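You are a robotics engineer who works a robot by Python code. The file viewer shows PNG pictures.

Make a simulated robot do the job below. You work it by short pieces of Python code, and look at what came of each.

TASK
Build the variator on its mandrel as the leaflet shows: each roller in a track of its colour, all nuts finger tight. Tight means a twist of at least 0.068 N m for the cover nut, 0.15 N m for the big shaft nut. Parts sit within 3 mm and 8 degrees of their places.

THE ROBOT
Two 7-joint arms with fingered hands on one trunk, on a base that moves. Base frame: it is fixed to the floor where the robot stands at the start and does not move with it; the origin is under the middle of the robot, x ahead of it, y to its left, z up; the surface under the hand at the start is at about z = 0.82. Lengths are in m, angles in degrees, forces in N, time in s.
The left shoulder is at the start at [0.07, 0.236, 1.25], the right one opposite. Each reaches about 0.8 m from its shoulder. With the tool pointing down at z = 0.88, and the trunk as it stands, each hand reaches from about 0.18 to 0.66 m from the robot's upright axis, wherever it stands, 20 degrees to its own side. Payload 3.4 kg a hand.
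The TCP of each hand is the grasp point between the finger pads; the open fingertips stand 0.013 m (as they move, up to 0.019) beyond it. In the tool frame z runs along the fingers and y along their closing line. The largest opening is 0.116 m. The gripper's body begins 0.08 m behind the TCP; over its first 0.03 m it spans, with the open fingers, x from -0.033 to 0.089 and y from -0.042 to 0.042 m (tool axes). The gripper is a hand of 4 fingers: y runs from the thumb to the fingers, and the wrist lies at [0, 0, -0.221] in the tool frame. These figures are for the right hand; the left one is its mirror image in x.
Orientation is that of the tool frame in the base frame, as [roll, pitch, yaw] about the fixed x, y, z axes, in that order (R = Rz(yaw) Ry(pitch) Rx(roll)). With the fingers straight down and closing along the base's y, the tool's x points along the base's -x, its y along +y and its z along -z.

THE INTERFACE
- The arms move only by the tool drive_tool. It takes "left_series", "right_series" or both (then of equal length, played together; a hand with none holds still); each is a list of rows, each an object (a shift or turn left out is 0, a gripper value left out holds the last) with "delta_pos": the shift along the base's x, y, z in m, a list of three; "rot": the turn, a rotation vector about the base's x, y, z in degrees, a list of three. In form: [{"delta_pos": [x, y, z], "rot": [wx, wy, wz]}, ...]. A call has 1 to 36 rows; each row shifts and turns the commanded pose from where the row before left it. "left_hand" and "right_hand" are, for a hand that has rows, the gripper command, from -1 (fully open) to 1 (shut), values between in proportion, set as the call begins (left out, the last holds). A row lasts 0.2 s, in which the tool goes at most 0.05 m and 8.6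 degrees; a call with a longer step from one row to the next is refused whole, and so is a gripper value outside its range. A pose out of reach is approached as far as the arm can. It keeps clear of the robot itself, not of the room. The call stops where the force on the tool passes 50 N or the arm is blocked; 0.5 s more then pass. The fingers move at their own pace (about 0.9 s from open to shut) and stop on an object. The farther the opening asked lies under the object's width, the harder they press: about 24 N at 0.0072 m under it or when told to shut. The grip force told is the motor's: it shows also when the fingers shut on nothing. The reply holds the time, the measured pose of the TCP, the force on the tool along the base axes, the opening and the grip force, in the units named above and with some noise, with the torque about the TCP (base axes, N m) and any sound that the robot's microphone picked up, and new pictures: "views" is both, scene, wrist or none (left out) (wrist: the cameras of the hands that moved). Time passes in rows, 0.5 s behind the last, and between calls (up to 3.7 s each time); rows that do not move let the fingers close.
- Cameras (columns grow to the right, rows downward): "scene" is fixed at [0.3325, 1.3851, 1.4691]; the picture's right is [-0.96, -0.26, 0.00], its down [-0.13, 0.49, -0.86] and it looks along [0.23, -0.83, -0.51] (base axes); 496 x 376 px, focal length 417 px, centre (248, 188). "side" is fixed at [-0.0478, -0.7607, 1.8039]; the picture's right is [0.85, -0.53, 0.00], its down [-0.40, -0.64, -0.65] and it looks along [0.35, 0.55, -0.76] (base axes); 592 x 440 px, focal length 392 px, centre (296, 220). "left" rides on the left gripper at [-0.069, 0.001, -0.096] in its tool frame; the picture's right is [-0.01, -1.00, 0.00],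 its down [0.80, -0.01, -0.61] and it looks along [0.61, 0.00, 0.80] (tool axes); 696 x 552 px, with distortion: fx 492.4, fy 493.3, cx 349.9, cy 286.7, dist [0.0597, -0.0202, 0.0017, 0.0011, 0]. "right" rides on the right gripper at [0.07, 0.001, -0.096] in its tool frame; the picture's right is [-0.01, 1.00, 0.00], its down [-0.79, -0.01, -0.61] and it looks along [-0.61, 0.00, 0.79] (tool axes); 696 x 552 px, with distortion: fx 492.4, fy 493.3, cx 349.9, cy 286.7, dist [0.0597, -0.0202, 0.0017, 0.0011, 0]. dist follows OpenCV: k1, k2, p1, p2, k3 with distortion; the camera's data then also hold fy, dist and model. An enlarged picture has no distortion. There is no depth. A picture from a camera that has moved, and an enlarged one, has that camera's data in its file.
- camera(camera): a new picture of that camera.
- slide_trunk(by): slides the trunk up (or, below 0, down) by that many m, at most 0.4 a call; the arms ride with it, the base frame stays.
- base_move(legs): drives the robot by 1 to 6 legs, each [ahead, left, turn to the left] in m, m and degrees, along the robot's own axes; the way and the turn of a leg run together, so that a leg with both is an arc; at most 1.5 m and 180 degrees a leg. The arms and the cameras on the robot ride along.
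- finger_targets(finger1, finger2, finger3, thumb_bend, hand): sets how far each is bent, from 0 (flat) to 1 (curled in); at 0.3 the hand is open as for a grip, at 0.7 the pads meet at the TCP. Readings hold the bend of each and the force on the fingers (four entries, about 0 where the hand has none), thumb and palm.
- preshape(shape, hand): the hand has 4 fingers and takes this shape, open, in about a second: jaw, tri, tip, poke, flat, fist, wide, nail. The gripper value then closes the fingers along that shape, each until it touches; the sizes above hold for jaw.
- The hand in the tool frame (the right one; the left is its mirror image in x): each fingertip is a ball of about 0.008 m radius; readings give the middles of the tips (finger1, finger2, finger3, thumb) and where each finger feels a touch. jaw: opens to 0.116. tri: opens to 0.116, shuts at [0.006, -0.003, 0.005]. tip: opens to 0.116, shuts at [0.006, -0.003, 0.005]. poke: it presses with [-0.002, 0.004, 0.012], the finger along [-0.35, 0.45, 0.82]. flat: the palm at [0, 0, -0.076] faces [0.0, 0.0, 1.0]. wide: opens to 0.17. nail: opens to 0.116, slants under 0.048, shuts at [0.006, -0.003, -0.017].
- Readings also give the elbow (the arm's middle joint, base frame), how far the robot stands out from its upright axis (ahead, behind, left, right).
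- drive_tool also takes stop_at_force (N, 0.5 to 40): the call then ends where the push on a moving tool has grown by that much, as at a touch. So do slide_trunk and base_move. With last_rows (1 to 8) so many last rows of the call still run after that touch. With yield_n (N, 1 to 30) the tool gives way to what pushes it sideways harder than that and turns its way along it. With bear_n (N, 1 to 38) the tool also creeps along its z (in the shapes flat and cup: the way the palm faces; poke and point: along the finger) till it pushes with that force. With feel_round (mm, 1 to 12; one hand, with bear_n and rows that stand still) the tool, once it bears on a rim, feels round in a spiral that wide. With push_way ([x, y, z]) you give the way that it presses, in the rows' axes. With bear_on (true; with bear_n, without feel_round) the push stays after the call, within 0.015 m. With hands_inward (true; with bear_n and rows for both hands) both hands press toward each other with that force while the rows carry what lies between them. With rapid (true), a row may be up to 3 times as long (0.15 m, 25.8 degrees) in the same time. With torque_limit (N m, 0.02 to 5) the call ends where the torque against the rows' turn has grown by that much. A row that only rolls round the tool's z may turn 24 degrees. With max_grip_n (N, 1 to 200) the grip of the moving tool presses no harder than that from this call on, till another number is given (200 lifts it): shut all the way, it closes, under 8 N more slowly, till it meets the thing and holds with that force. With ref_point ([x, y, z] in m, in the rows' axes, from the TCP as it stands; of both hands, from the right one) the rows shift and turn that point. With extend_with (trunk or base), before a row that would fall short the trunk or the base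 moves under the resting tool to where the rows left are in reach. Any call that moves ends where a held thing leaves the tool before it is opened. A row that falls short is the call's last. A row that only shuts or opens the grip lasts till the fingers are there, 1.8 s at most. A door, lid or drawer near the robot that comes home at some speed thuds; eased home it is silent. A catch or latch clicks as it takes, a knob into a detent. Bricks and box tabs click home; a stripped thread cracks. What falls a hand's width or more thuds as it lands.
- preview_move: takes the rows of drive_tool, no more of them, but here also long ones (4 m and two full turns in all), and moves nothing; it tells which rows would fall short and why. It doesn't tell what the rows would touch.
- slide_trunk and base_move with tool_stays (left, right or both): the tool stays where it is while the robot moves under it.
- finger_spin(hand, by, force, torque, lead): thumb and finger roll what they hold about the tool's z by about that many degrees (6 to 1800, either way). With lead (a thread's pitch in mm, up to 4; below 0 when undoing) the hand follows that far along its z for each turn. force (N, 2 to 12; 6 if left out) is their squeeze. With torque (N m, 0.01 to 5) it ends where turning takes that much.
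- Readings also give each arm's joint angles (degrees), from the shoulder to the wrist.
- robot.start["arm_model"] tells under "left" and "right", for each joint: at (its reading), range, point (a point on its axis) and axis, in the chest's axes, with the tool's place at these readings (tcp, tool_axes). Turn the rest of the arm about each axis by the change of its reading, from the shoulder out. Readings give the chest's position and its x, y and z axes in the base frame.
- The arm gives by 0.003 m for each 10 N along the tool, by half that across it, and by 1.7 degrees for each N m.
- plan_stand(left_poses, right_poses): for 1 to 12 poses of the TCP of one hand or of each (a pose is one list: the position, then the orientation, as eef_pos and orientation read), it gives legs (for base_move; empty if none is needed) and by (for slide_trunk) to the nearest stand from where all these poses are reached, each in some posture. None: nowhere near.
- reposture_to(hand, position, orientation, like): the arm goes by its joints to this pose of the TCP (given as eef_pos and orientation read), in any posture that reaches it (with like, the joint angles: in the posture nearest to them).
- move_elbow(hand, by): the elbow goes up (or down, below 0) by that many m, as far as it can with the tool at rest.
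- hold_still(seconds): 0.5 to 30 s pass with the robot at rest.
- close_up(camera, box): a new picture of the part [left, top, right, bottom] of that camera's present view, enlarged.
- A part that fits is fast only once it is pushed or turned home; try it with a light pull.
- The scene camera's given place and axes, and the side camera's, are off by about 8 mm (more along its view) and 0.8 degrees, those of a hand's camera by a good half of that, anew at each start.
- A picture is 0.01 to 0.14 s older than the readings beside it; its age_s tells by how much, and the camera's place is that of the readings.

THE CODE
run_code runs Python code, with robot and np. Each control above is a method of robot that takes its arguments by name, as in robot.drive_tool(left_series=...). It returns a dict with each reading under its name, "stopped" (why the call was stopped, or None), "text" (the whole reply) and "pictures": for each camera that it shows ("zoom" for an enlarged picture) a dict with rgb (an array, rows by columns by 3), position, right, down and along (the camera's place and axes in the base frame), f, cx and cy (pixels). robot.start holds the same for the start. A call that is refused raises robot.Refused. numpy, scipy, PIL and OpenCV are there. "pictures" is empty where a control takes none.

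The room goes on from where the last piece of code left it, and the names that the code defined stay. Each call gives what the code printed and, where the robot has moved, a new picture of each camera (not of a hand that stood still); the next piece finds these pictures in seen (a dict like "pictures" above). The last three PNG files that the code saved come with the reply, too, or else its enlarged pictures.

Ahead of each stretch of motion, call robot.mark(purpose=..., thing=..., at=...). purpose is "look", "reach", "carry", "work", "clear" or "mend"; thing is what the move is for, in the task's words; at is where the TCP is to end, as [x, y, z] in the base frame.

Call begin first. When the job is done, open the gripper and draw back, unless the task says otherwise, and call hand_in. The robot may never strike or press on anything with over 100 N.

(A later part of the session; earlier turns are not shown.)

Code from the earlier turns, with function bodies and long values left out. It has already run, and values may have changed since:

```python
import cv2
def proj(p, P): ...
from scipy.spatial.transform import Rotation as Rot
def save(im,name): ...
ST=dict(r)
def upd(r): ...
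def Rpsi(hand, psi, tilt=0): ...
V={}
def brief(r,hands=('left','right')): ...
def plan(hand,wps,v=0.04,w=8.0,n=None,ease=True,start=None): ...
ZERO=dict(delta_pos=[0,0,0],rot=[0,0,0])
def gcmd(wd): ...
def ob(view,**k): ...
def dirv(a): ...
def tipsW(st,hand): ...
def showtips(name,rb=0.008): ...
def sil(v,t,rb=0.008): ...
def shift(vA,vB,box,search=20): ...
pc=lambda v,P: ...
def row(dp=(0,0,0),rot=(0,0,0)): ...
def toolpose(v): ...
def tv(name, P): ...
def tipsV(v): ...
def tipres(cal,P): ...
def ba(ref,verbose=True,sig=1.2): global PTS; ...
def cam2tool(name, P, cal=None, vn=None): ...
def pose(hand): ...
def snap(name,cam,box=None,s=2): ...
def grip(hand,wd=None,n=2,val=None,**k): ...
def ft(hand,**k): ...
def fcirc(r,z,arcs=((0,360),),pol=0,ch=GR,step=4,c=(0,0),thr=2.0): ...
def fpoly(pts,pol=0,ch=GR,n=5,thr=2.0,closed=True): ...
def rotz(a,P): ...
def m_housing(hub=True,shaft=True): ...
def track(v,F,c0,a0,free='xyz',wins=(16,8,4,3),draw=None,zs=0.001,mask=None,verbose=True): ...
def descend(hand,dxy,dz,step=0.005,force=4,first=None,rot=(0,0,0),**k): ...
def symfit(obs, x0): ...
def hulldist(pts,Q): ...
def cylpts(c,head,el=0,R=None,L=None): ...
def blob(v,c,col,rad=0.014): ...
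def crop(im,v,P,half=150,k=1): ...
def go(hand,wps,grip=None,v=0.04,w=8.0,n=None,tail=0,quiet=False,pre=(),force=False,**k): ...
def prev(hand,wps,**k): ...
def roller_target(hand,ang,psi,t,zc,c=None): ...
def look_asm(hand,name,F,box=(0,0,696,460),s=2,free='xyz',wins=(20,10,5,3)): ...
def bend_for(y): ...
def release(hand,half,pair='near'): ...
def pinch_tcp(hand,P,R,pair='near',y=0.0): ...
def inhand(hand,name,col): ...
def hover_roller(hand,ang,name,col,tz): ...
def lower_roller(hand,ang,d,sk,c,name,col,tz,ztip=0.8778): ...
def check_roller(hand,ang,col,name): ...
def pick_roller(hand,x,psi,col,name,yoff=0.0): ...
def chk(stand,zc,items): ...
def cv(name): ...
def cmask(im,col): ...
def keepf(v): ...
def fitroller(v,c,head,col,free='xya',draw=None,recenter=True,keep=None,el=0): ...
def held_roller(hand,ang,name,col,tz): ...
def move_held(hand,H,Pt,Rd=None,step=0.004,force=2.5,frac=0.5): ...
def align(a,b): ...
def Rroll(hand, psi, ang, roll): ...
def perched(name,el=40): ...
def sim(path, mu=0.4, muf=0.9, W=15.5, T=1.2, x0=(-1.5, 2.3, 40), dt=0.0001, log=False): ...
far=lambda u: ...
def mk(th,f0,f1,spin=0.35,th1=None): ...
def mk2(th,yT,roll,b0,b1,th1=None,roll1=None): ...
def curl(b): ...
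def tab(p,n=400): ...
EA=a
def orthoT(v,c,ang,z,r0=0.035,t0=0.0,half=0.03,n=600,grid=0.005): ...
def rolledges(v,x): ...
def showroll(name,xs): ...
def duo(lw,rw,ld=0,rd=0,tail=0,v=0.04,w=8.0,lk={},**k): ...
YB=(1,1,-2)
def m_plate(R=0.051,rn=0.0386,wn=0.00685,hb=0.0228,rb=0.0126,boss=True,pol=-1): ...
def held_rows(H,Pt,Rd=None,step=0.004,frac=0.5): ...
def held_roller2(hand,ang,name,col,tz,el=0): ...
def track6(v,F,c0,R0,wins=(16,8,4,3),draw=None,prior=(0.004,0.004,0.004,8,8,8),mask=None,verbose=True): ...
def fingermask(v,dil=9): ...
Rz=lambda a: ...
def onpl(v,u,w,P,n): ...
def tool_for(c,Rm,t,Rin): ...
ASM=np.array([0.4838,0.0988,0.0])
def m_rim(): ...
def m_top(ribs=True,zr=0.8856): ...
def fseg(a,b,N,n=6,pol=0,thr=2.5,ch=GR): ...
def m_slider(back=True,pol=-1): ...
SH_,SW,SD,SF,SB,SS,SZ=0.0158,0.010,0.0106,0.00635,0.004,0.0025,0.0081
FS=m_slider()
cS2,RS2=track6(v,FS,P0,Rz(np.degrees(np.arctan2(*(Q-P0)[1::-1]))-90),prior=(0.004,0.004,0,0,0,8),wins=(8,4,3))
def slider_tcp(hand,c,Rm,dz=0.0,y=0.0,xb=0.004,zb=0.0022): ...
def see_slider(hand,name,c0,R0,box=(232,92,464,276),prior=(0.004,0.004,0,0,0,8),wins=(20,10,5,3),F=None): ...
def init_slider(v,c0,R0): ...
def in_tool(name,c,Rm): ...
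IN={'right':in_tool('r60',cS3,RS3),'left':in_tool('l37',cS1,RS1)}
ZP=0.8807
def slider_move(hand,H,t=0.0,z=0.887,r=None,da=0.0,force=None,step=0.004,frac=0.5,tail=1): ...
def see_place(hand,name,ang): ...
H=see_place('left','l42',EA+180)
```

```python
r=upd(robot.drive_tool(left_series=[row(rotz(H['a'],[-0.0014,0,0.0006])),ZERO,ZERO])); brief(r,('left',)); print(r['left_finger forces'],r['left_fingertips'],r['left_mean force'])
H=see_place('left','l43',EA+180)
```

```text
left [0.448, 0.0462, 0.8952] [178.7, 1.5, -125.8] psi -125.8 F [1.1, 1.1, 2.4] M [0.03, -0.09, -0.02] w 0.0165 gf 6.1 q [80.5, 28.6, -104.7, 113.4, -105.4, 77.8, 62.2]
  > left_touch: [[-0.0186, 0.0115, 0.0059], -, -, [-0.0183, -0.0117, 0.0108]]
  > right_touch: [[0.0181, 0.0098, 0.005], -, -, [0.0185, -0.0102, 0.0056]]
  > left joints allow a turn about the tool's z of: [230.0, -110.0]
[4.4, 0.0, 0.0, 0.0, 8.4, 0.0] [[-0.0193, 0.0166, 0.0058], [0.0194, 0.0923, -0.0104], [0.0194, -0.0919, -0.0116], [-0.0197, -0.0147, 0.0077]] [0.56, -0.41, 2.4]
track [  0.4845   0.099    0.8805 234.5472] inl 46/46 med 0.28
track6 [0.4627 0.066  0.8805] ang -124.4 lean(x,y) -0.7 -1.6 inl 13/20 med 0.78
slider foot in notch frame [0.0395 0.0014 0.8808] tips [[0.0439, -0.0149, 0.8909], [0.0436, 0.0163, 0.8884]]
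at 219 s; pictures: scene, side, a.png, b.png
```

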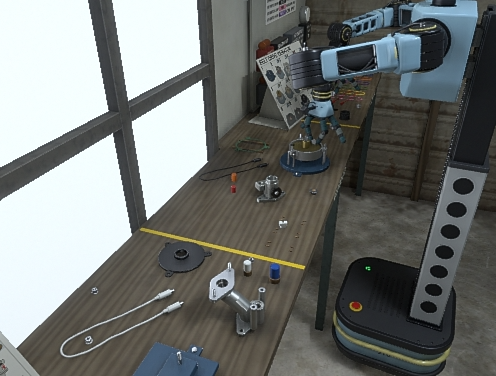

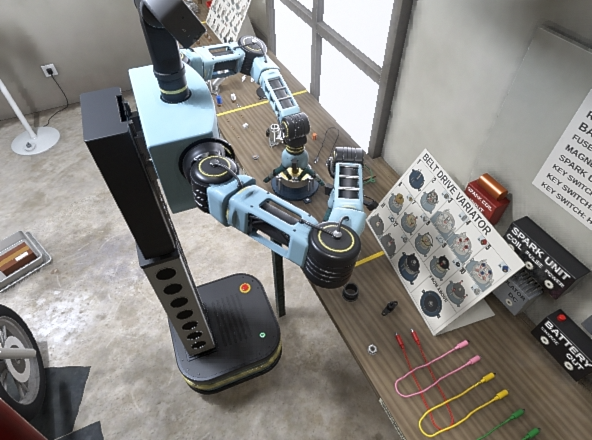

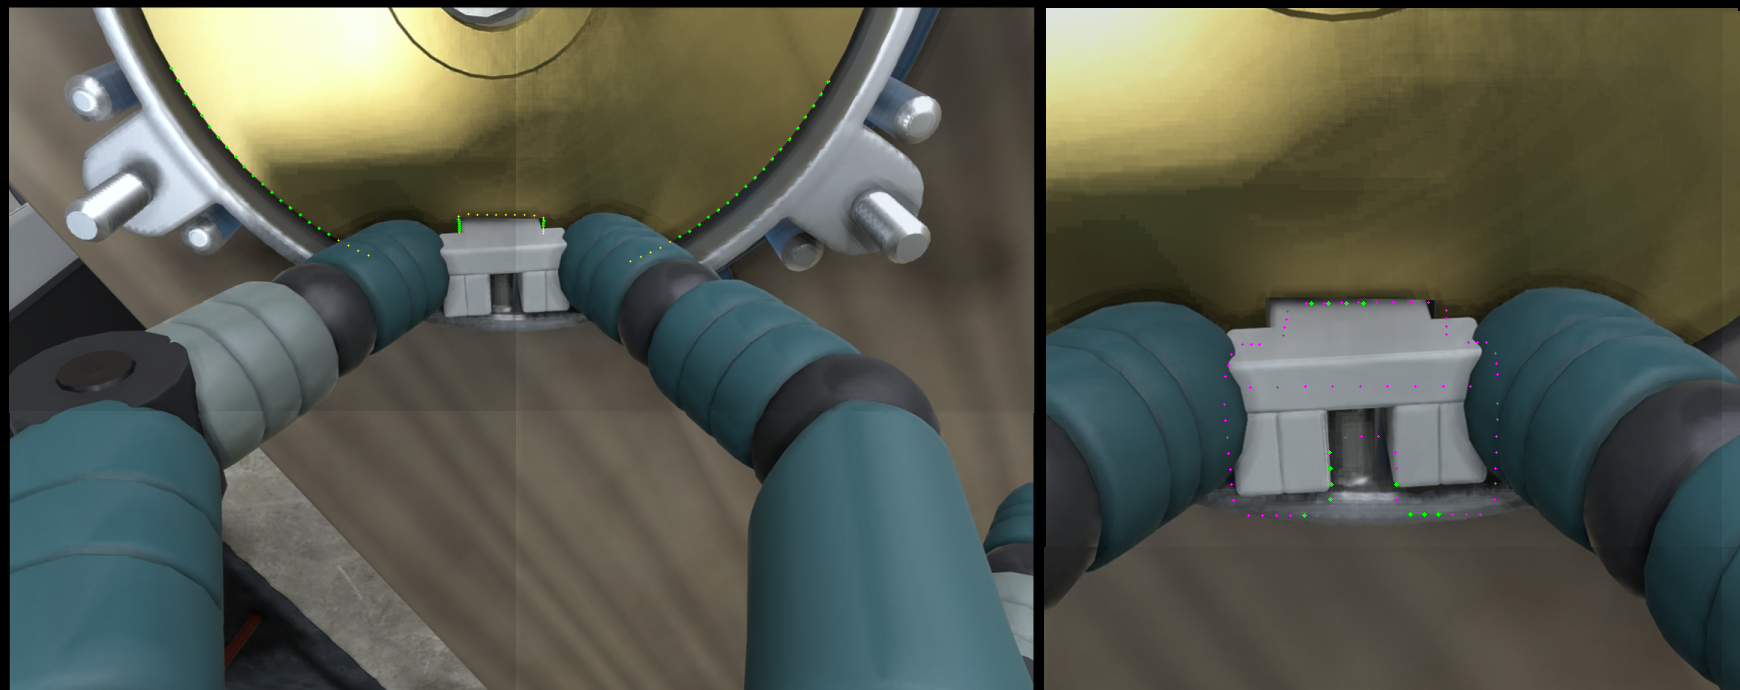

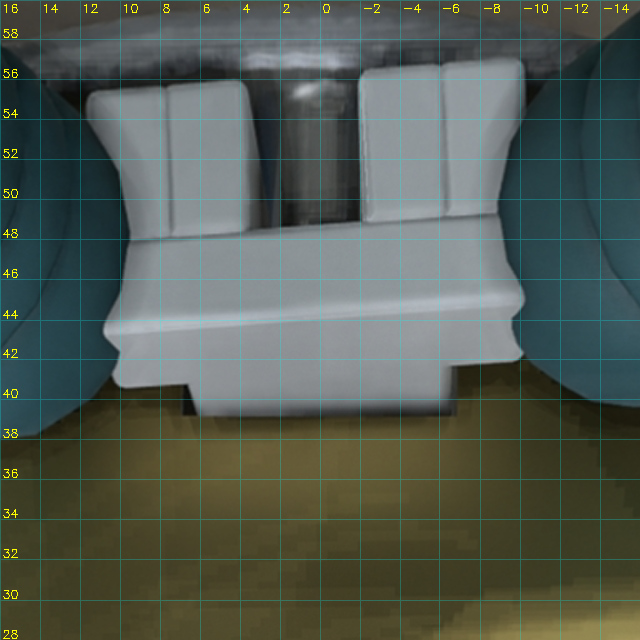

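```python
robot.mark(purpose='clear',thing='slider',at=[0.448,0.046,0.895])
ft('left',finger1=0.625,thumb_bend=0.632)
snap('l44z','left',[232,46,464,276],s=3); v=cv('l44z'); im=v['rgb'].copy()
c0=H['c']+rotz(H['a'],[0.0392,0,ZP-SZ]); c0=init_slider(v,c0,Rz(H['a']))
cs,Rs=track6(v,m_slider(back=False),c0,Rz(H['a']),prior=(0.003,0.003,0.004,5,5,5),wins=(12,6,3),draw=im,mask=fingermask(v,5)); print(rotz(-H['a'],cs-H['c'])); save(im,'a.png')
```

```text
left [0.4467, 0.0512, 0.8961] [178.7, 1.8, -125.2] psi -125.2 F [-3.0, 9.1, 7.4] M [0.06, -0.23, 0.33] w 0.0312 gf 5.5 q [80.6, 28.9, -104.7, 113.7, -105.5, 78.1, 62.9]
  > left_touch: [-, -, -, [-0.014, -0.0337, 0.0119]]
  > right_touch: [[0.0193, 0.0097, 0.0047], -, -, [0.0183, -0.0092, 0.0053]]
[[-0.0194, 0.0178, 0.0062], [0.0194, 0.0923, -0.0104], [0.0194, -0.0919, -0.0116], [-0.0199, -0.0277, 0.0066]] [0.1, 0.0, 0.1, 0.1, 11.9, 0.1] [0.63, 0.0, 0.01, 0.6]
track6 [0.4596 0.0651 0.8705] ang -126.8 lean(x,y) 4.2 4.2 inl 43/46 med 0.26
[ 0.042  -0.0006  0.8708]
at 220 s; pictures: scene, left, side, a.png
```

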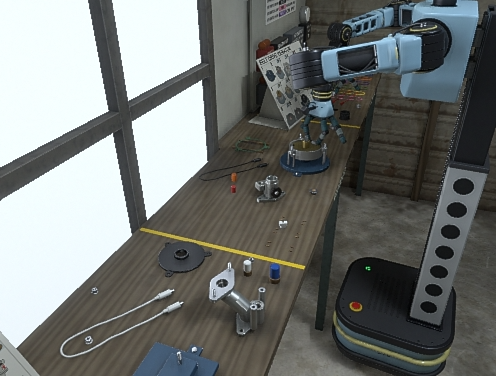

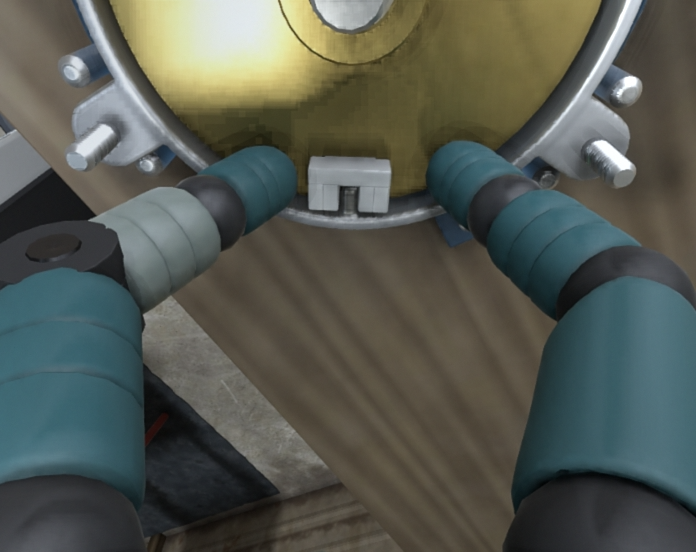

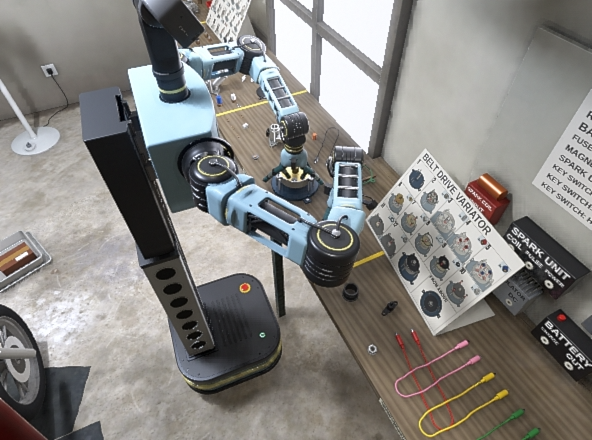

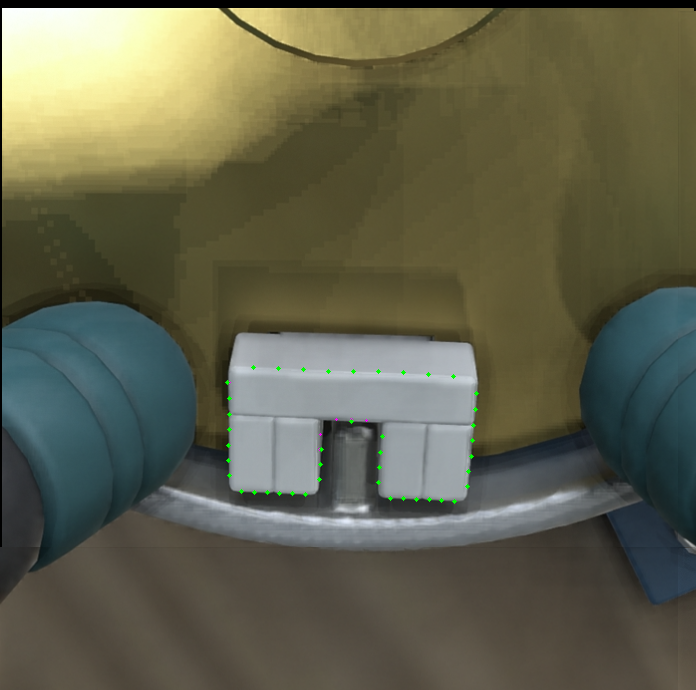

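```python
ASM=np.array([0.4838,0.0985,0.0]); AR=EA+60-0.1
TR,RR_=tool_for(ASM+0.0392*dirv(AR)+[0,0,0.8895],Rz(AR),*IN['right']); print(TR,RR_.as_euler('xyz',degrees=True))
G2,R2_=slider_tcp('left',cS2+[0.001,-0.004,0],RS2)
robot.mark(purpose='carry',thing='slider',at=[round(float(q),3) for q in TR-[0,0,0.012]])
p,R=pose('right'); pl,Rl=pose('left')
lw=[(pl+[0,0.001,0.025],None),(pl+[0.004,0.012,0.065],Rpsi('left',237)),((0.475,0.22,0.98),Rpsi('left',260)),(G2+[0,-0.02,0.1],Rpsi('left',286)),(G2+[0,0,0.06],R2_),(G2+[0,0,0.03],R2_)]
rw=[((0.445,0.0,0.98),Rpsi('right',115)),(TR+[0,-0.015,0.058],RR_),(TR+[0,0,0.028],RR_),(TR,RR_)]
duo(lw,rw,rd=7,tail=1,v=0.043,left_hand=gcmd(0.021)); print(ST['left_fingertips'],ST['left_shape'])
H=see_place('right','r61',EA+60)
```

```text
[0.4581 0.1552 0.9075] [179.8391   1.0274 -66.2443]
left [0.4921, 0.4649, 0.8679] [-179.8, -0.4, -72.4] psi -72.4 F [0.5, -0.2, -0.1] M [0.02, -0.03, -0.02] w 0.0209 gf 0.0 q [73.2, 97.4, -103.4, 109.3, -98.5, 60.6, 41.7]
right [0.459, 0.1524, 0.9085] [179.7, 0.9, -66.2] psi 113.8 F [1.3, -0.4, 0.1] M [0.0, -0.03, -0.02] w 0.0163 gf 5.0 q [76.9, -14.5, -99.1, 73.3, -99.9, 80.3, 55.4]
  > right_touch: [[0.0183, 0.0098, 0.0056], -, -, [0.0179, -0.0103, 0.0051]]
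  > left joints allow a turn about the tool's z of: [210.0, -130.0]
  > right joints allow a turn about the tool's z of: [120.0, -220.0]
[[-0.0195, 0.0182, 0.0035], [0.019, 0.0196, 0.005], [0.0192, -0.0184, 0.005], [-0.0184, -0.0176, 0.0053]] tip
track [  0.4841   0.1005   0.881  114.0127] inl 50/50 med 0.40
track6 [0.4684 0.1328 0.8913] ang 115.3 lean(x,y) 2.5 -0.3 inl 50/51 med 0.56
slider foot in notch frame [0.0359 0.0011 0.8909] tips [[0.041, 0.017, 0.9031], [0.0417, -0.0147, 0.9024]]
at 225 s; pictures: scene, right, left, side, a.png, b.png
```

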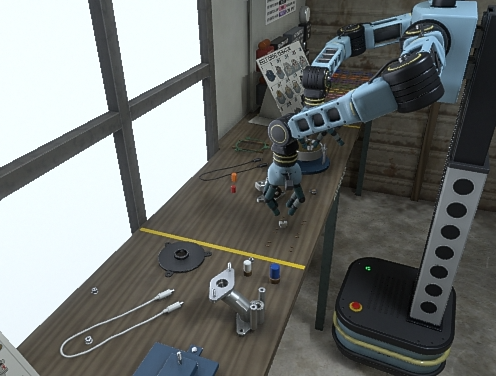

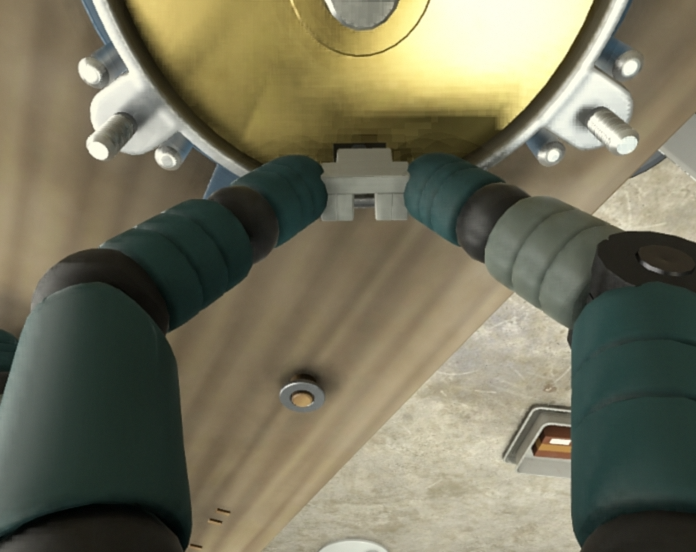

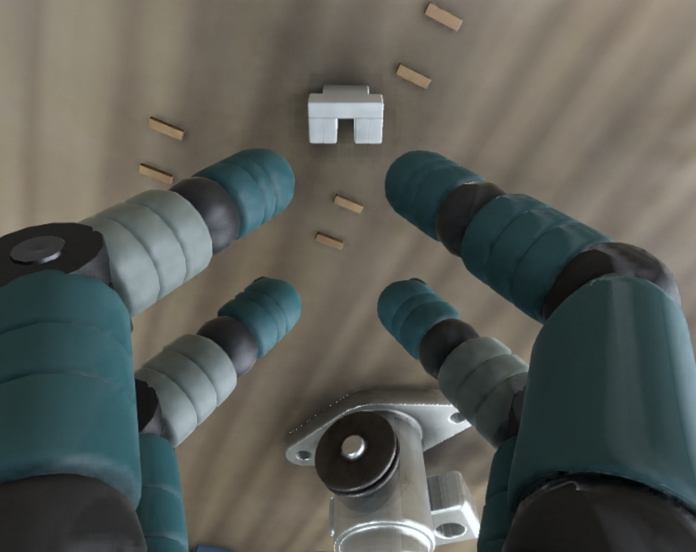

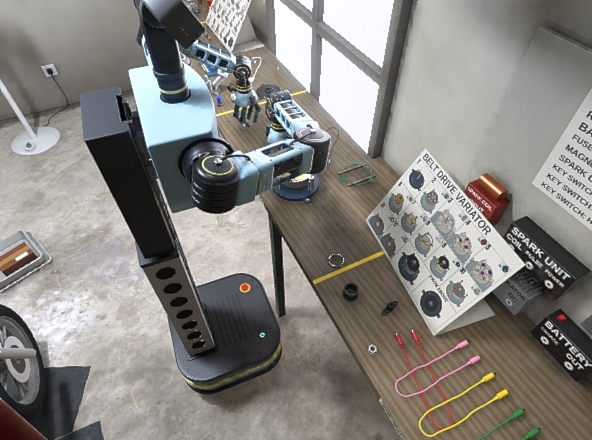

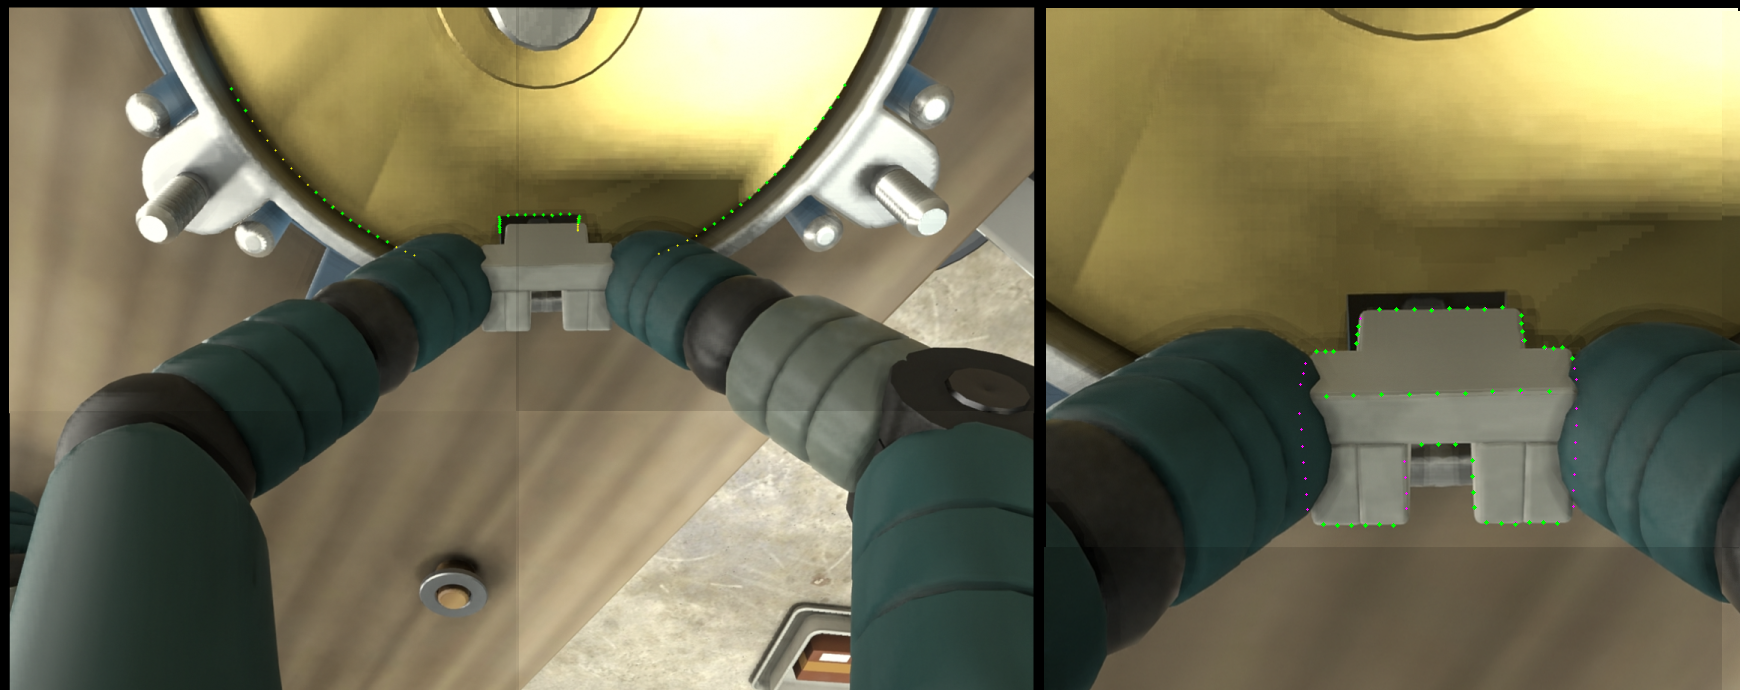

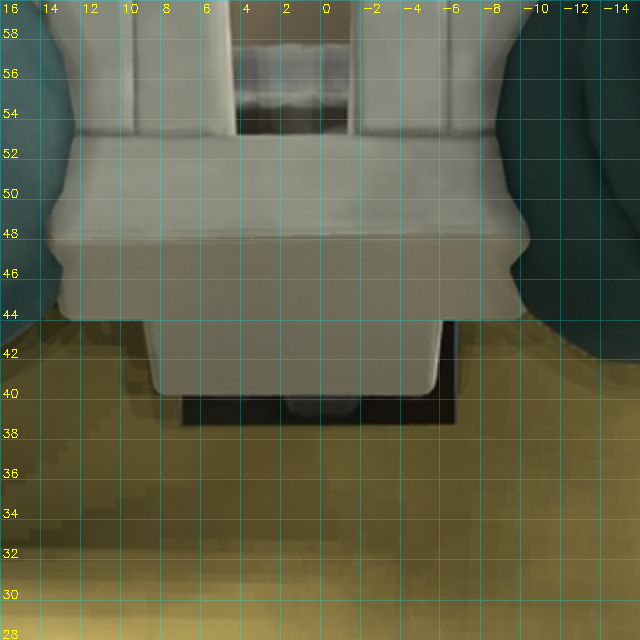

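```python
snap('l45','left',[232,46,464,230],s=3); v=cv('l45'); im=v['rgb'].copy()
cS2,RS2=track6(v,FS,init_slider(v,cS2,RS2),RS2,prior=(0.004,0.004,0,0,0,8),wins=(10,5,3),draw=im)
G2,R2_=slider_tcp('left',cS2,RS2,zb=0.0025); pl,Rl=toolpose(V['l45'])
lr=plan('left',[(G2+[0,0,0.015],R2_),(G2,R2_)],v=0.012,start=(pl,Rl))+[ZERO]
Pt=H['c']+rotz(H['a'],[0.0391,0,0.8875]); Rd=Rot.from_rotvec((Rz(H['a'])*H['Rm'].inv()).as_rotvec()*[0.6,0.6,1])
rr=held_rows(H,Pt,Rd); rr+=[ZERO]*(len(lr)-len(rr))
r=upd(robot.drive_tool(left_series=lr,right_series=rr,left_hand=gcmd(0.027))); brief(r,('left','right')); print(r['left_fingertips'])
H=see_place('right','r62',EA+60)
cS2,RS2,im,t2=see_slider('left','l46',cS2,RS2); save(im,'c.png')
```

```text
track6 [0.4853 0.4924 0.8205] ang -72.1 lean(x,y) 0.0 0.0 inl 58/70 med 0.74
left [0.4911, 0.4725, 0.8375] [-180.0, -0.1, -72.2] psi -72.2 F [0.6, 0.4, -0.8] M [-0.02, 0.0, -0.01] w 0.0265 gf 0.0 q [70.4, 94.1, -105.7, 105.0, -99.1, 55.6, 41.6]
right [0.4581, 0.1563, 0.9039] [-179.1, 0.6, -67.6] psi 112.4 F [0.0, 0.5, 0.5] M [0.02, -0.01, 0.01] w 0.0163 gf 5.1 q [76.7, -14.9, -99.8, 73.5, -101.3, 79.3, 57.8]
  > right_touch: [[0.0194, 0.01, 0.0047], -, -, [0.0179, -0.0099, 0.0047]]
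  > left joints allow a turn about the tool's z of: [210.0, -130.0]
  > right joints allow a turn about the tool's z of: [120.0, -230.0]
[[-0.0188, 0.0206, 0.0048], [0.0194, 0.0221, 0.0049], [0.0193, -0.0212, 0.0052], [-0.0176, -0.0213, 0.0049]]
track [  0.4835   0.1007   0.8808 114.6054] inl 35/39 med 0.40
track6 [0.4678 0.1365 0.887 ] ang 113.7 lean(x,y) 1.1 -0.7 inl 48/52 med 0.39
slider foot in notch frame [ 0.039  -0.0006  0.8869] tips [[0.0448, 0.0154, 0.8984], [0.0445, -0.0163, 0.8984]]
track6 [0.4851 0.4929 0.8205] ang -72.0 lean(x,y) 0.0 0.0 inl 56/67 med 0.52
pinch point in tool [-18.2   0.4   3.9] tips mid [-18.2  -0.3   4.9] skew 0.3
at 227 s; pictures: scene, right, left, side, a.png, b.png, c.png
```

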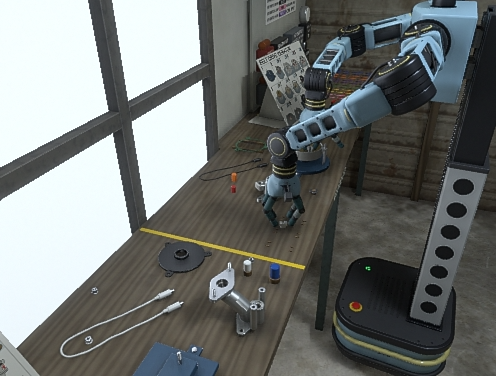

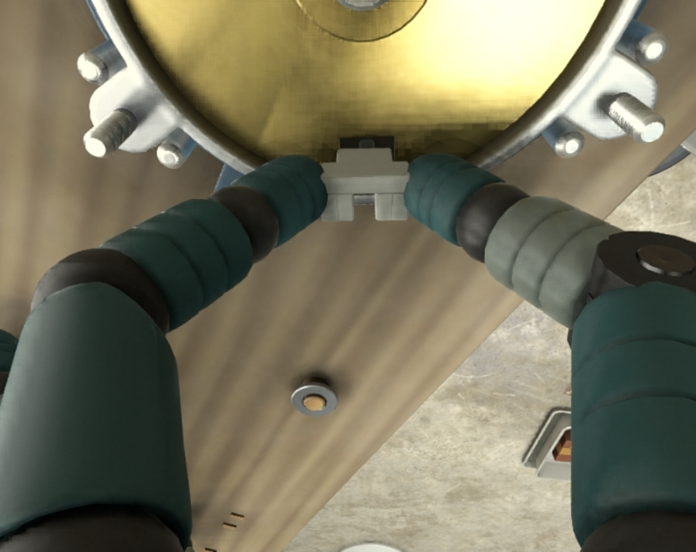

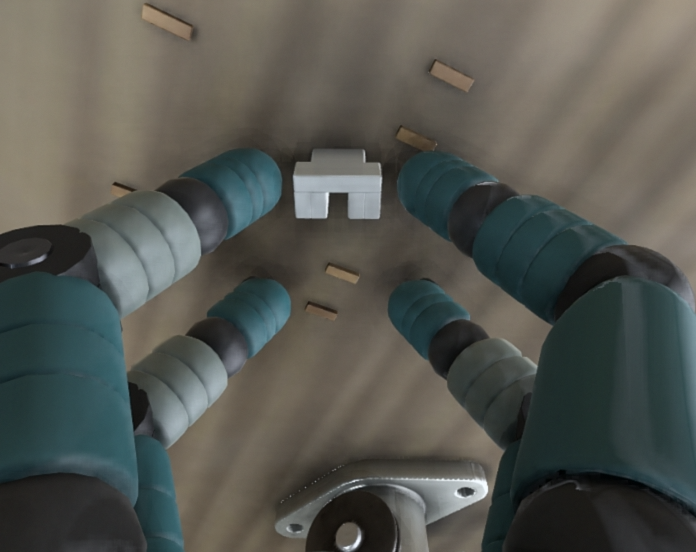

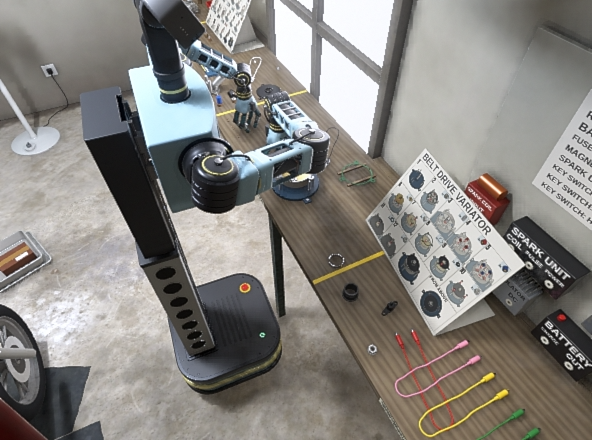

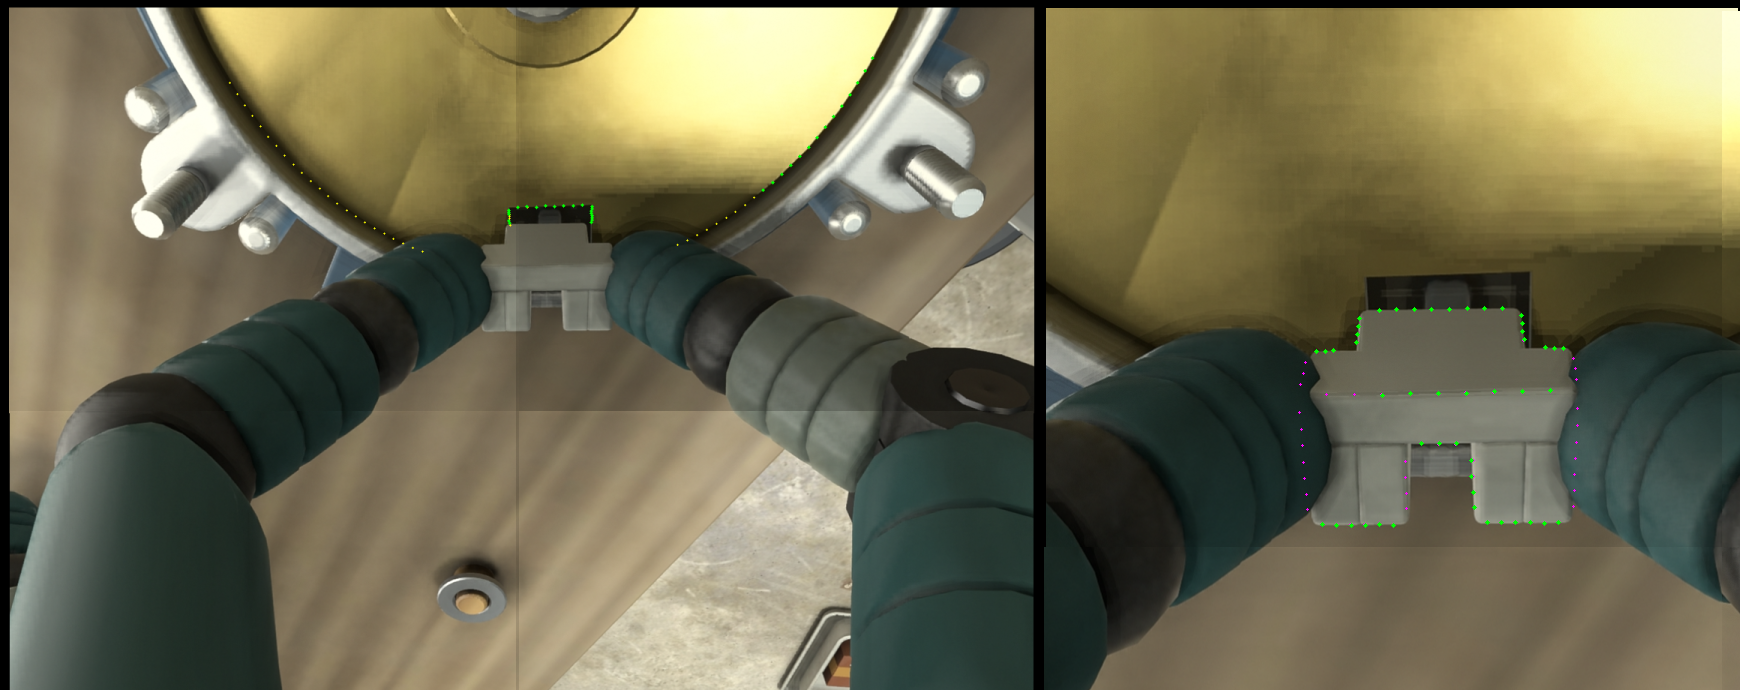

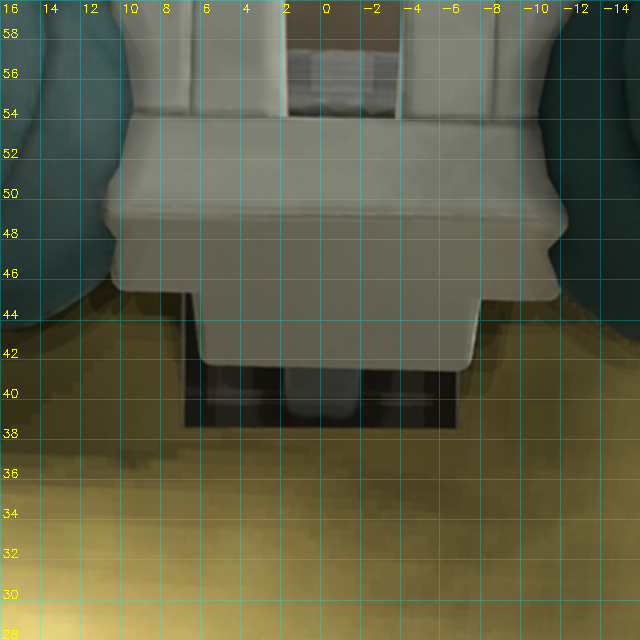

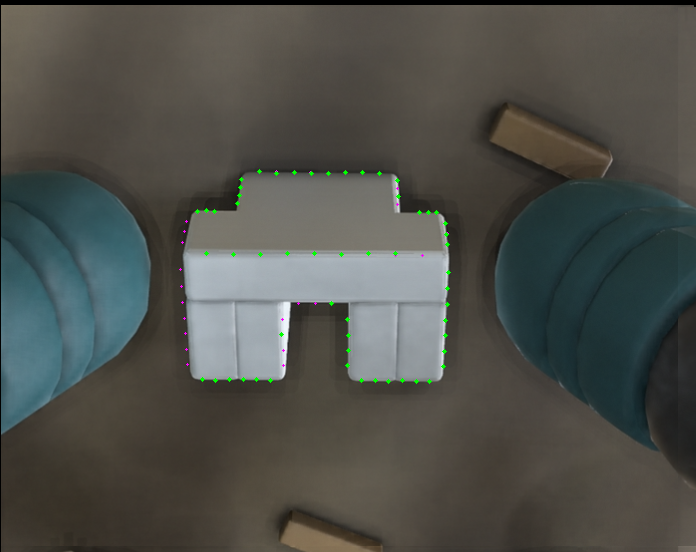

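```python
Pt=H['c']+rotz(H['a'],[0.0392,0.0,0.8793]); Rd=Rz(0.7)*Rot.from_rotvec(-np.radians(5)*dirv(H['a']+90))
arm=H['p']-H['P']; D=Pt-H['P']; rv=np.degrees(Rd.as_rotvec())
rr=[row(np.r_[D[:2],0]+Rd.apply(arm)-arm,rv),ZERO]+[row([0,0,D[2]/4])]*4
r=upd(robot.drive_tool(right_series=rr,stop_at_force=2.0)); brief(r,('right',)); print(r['right_finger forces'],r['right_fingertips'])
H=see_place('right','r63',EA+60)
```

```text
STOPPED: stopped in row 6 (right hand): the force on the tool changed by as much as was asked; the commanded pose now lies on the row's line, as far along as the tool got
right [0.4597, 0.1543, 0.9034] [-179.0, 5.3, -66.6] psi 113.4 F [0.2, -0.4, 0.2] M [-0.01, -0.01, 0.03] w 0.016 gf 5.5 q [75.6, -11.0, -98.3, 76.2, -100.3, 76.4, 55.1]
  > right_touch: [[0.0198, 0.0104, 0.005], -, -, [0.0185, -0.0103, 0.0049]]
  > right joints allow a turn about the tool's z of: [120.0, -220.0]
  > stopped in row 6 (right hand): the force on the tool changed by as much as was asked; the commanded pose now lies on the row's line, as far along as the tool got
[6.0, 0.1, 0.0, 0.1, 5.7, 0.0] [[0.0187, 0.0156, 0.005], [-0.0191, 0.092, -0.0117], [-0.0187, -0.0921, -0.0115], [0.0178, -0.0161, 0.0055]]
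track [  0.4844   0.1007   0.8802 114.3072] inl 44/46 med 0.53
track6 [0.4686 0.1362 0.8849] ang 114.6 lean(x,y) 4.2 -7.7 inl 49/52 med 0.34
slider foot in notch frame [ 0.0389 -0.0002  0.8854] tips [[0.0428, 0.0159, 0.8968], [0.0432, -0.0158, 0.8969]]
at 228 s; pictures: scene, right, side, a.png, b.png
```

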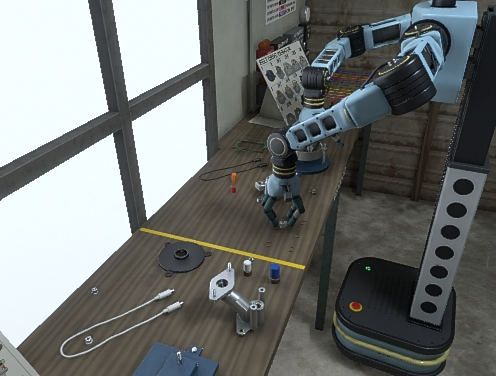

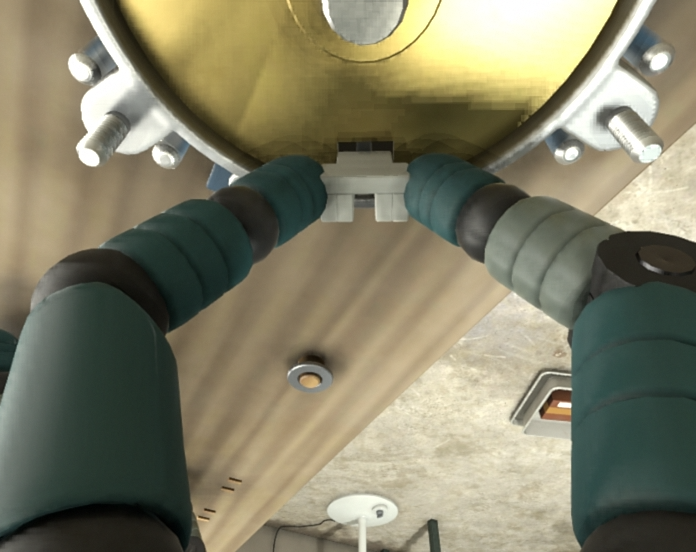

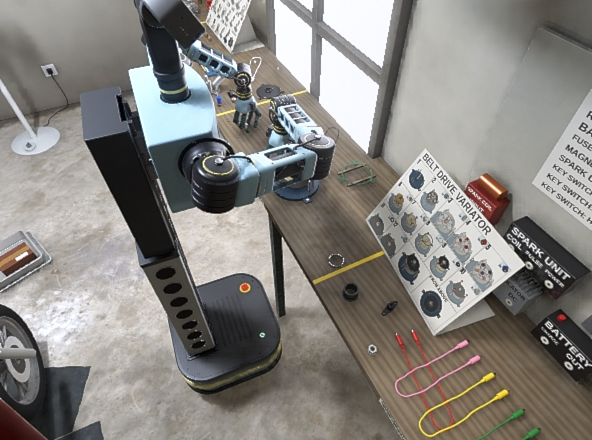

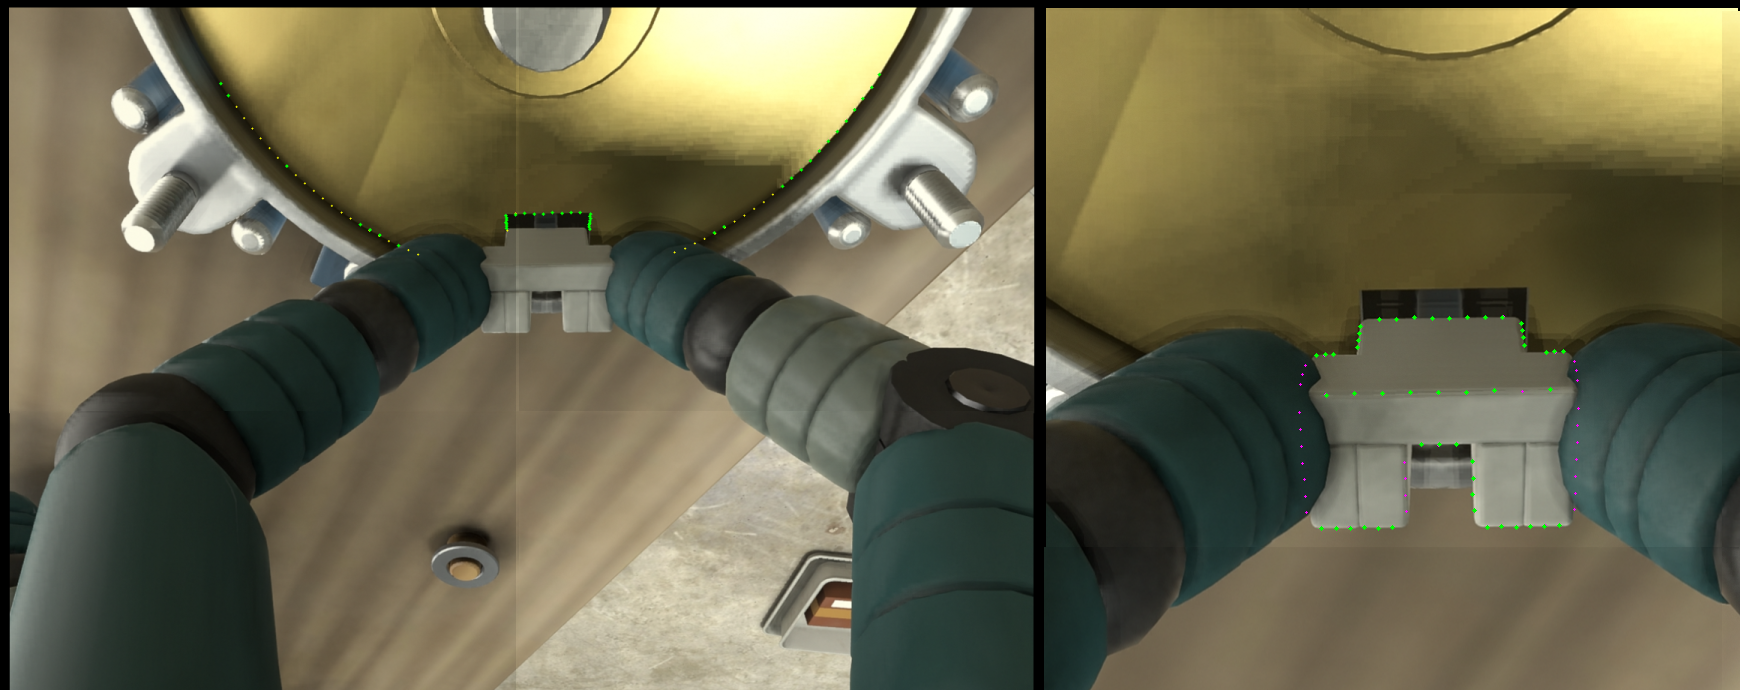

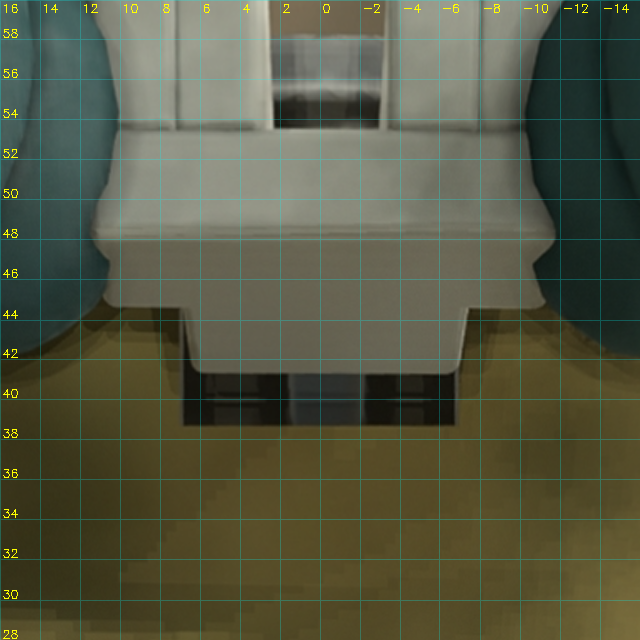

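```python
Rd=Rot.from_rotvec(np.radians(3)*dirv(H['a']+90)); arm=H['p']-H['P']; rv=np.degrees(Rd.as_rotvec())
rr=[row(rotz(H['a'],[-0.0006,-0.0001,0.0005])+Rd.apply(arm)-arm,rv),ZERO]+[row([0,0,-0.0012])]*3+[ZERO]
r=upd(robot.drive_tool(right_series=rr,stop_at_force=2.0)); brief(r,('right',)); print(r['right_finger forces'],r['right_fingertips'])
H=see_place('right','r64',EA+60)
```

```text
STOPPED: stopped in row 6 (right hand): the force on the tool changed by as much as was asked; the commanded pose now lies on the row's line, as far along as the tool got
right [0.4588, 0.1548, 0.9025] [-179.0, 2.3, -66.6] psi 113.4 F [0.5, 0.5, -0.7] M [-0.01, 0.0, 0.0] w 0.016 gf 5.3 q [76.2, -13.5, -99.5, 74.4, -101.0, 78.1, 56.3]
  > right_touch: [[0.0193, 0.0099, 0.0051], -, -, [0.0189, -0.0103, 0.0046]]
  > right joints allow a turn about the tool's z of: [120.0, -220.0]
  > stopped in row 6 (right hand): the force on the tool changed by as much as was asked; the commanded pose now lies on the row's line, as far along as the tool got
[6.0, 0.0, 0.0, 0.1, 6.0, 0.0] [[0.0187, 0.0156, 0.005], [-0.0191, 0.092, -0.0117], [-0.0187, -0.0921, -0.0115], [0.0178, -0.0161, 0.0055]]
track [  0.4833   0.1005   0.8802 114.2049] inl 37/37 med 0.45
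track6 [0.4682 0.1356 0.8851] ang 114.4 lean(x,y) 2.0 -3.0 inl 50/55 med 0.38
slider foot in notch frame [ 0.0382 -0.0007  0.8856] tips [[0.0434, 0.0154, 0.8967], [0.0437, -0.0163, 0.8967]]
at 230 s; pictures: scene, right, side, a.png, b.png
```

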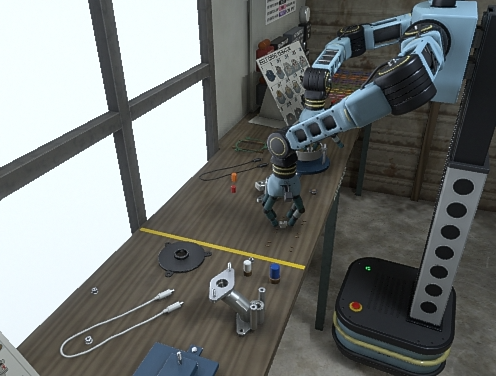

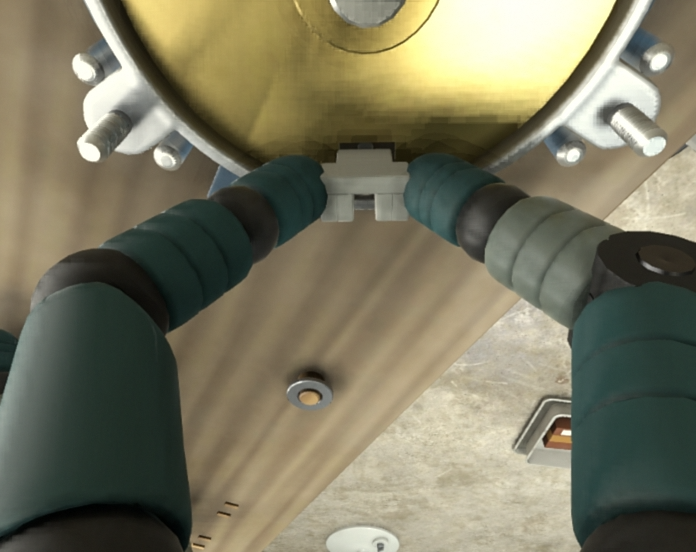

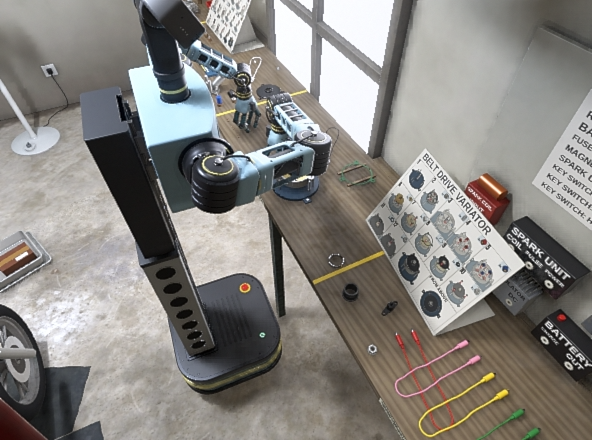

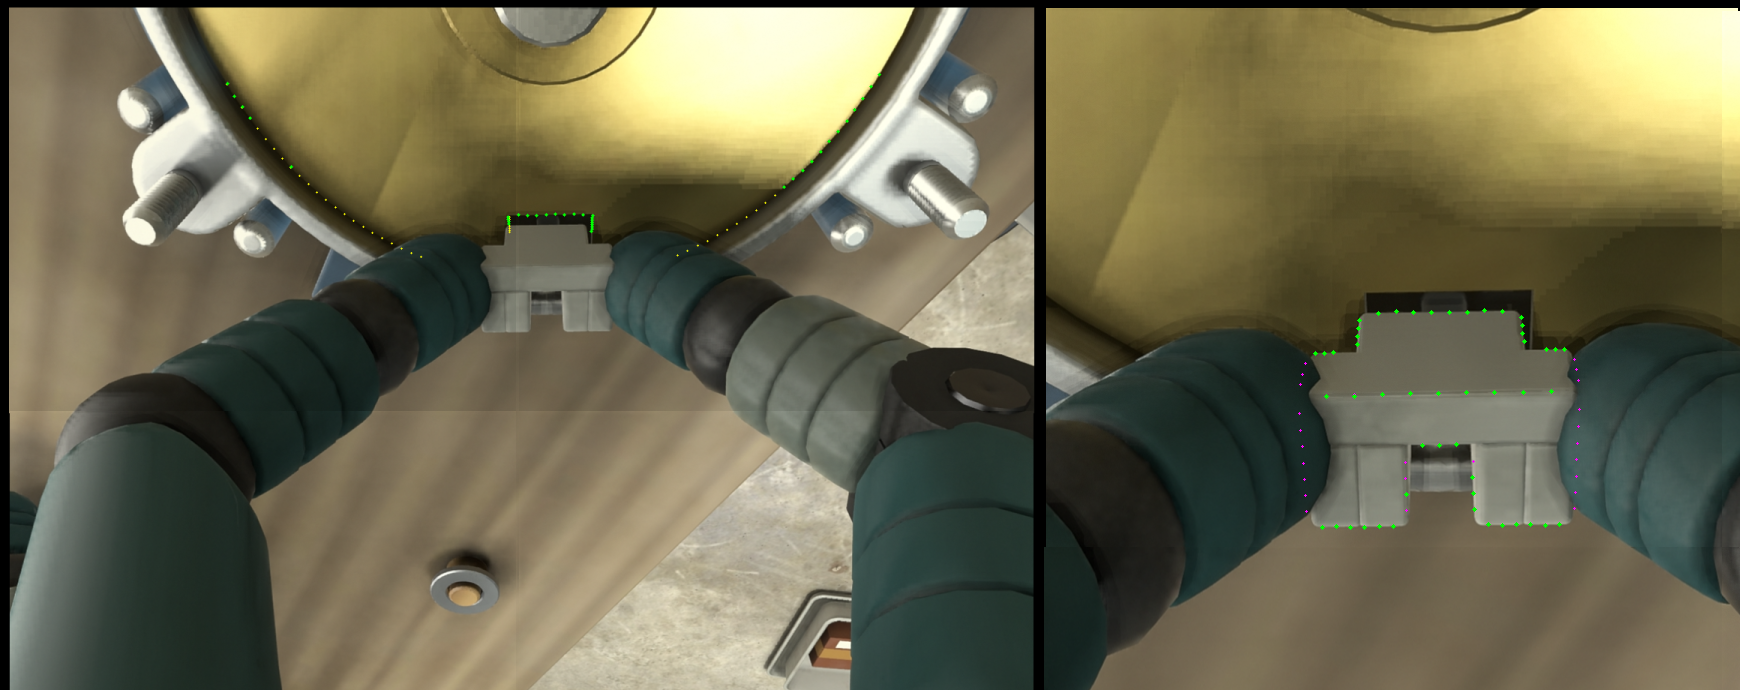

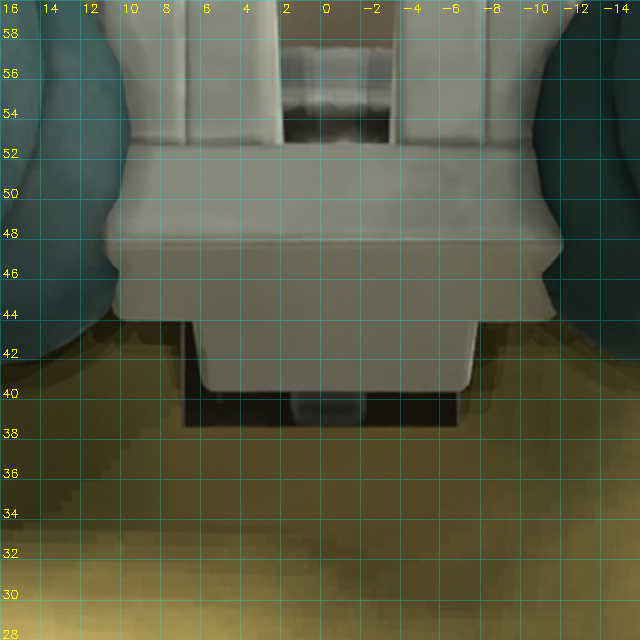

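```python
P=H['P']+[0,0,0.005]; ims=[]
for cam in ('side','scene'):
    snap('tmp',cam,[0,0,40,40],s=1); q=proj(dict(cv('tmp')),np.array([P]))[0]
    pic=robot.camera(camera=cam)['pictures'][cam]; d=P-np.array(pic['position']); zc=d@np.array(pic['along']); u=pic['cx']+pic['f']*(d@np.array(pic['right']))/zc; w=pic['cy']+pic['f']*(d@np.array(pic['down']))/zc
    z=robot.close_up(camera=cam,box=[int(u-16),int(w-14),int(u+16),int(w+14)])['pictures']['zoom']['rgb']; print(z.shape); ims.append(cv2.resize(z,(800,700),interpolation=cv2.INTER_CUBIC))
save(np.hstack(ims),'a.png')
z=robot.close_up(camera='right',box=[312,130,420,226])['pictures']['zoom']['rgb'].astype(float); save((255*(z/255)**0.55).astype(np.uint8),'b.png')
```

```text
(440, 592, 3)
(376, 496, 3)
at 230 s; pictures: a.png, b.png
```

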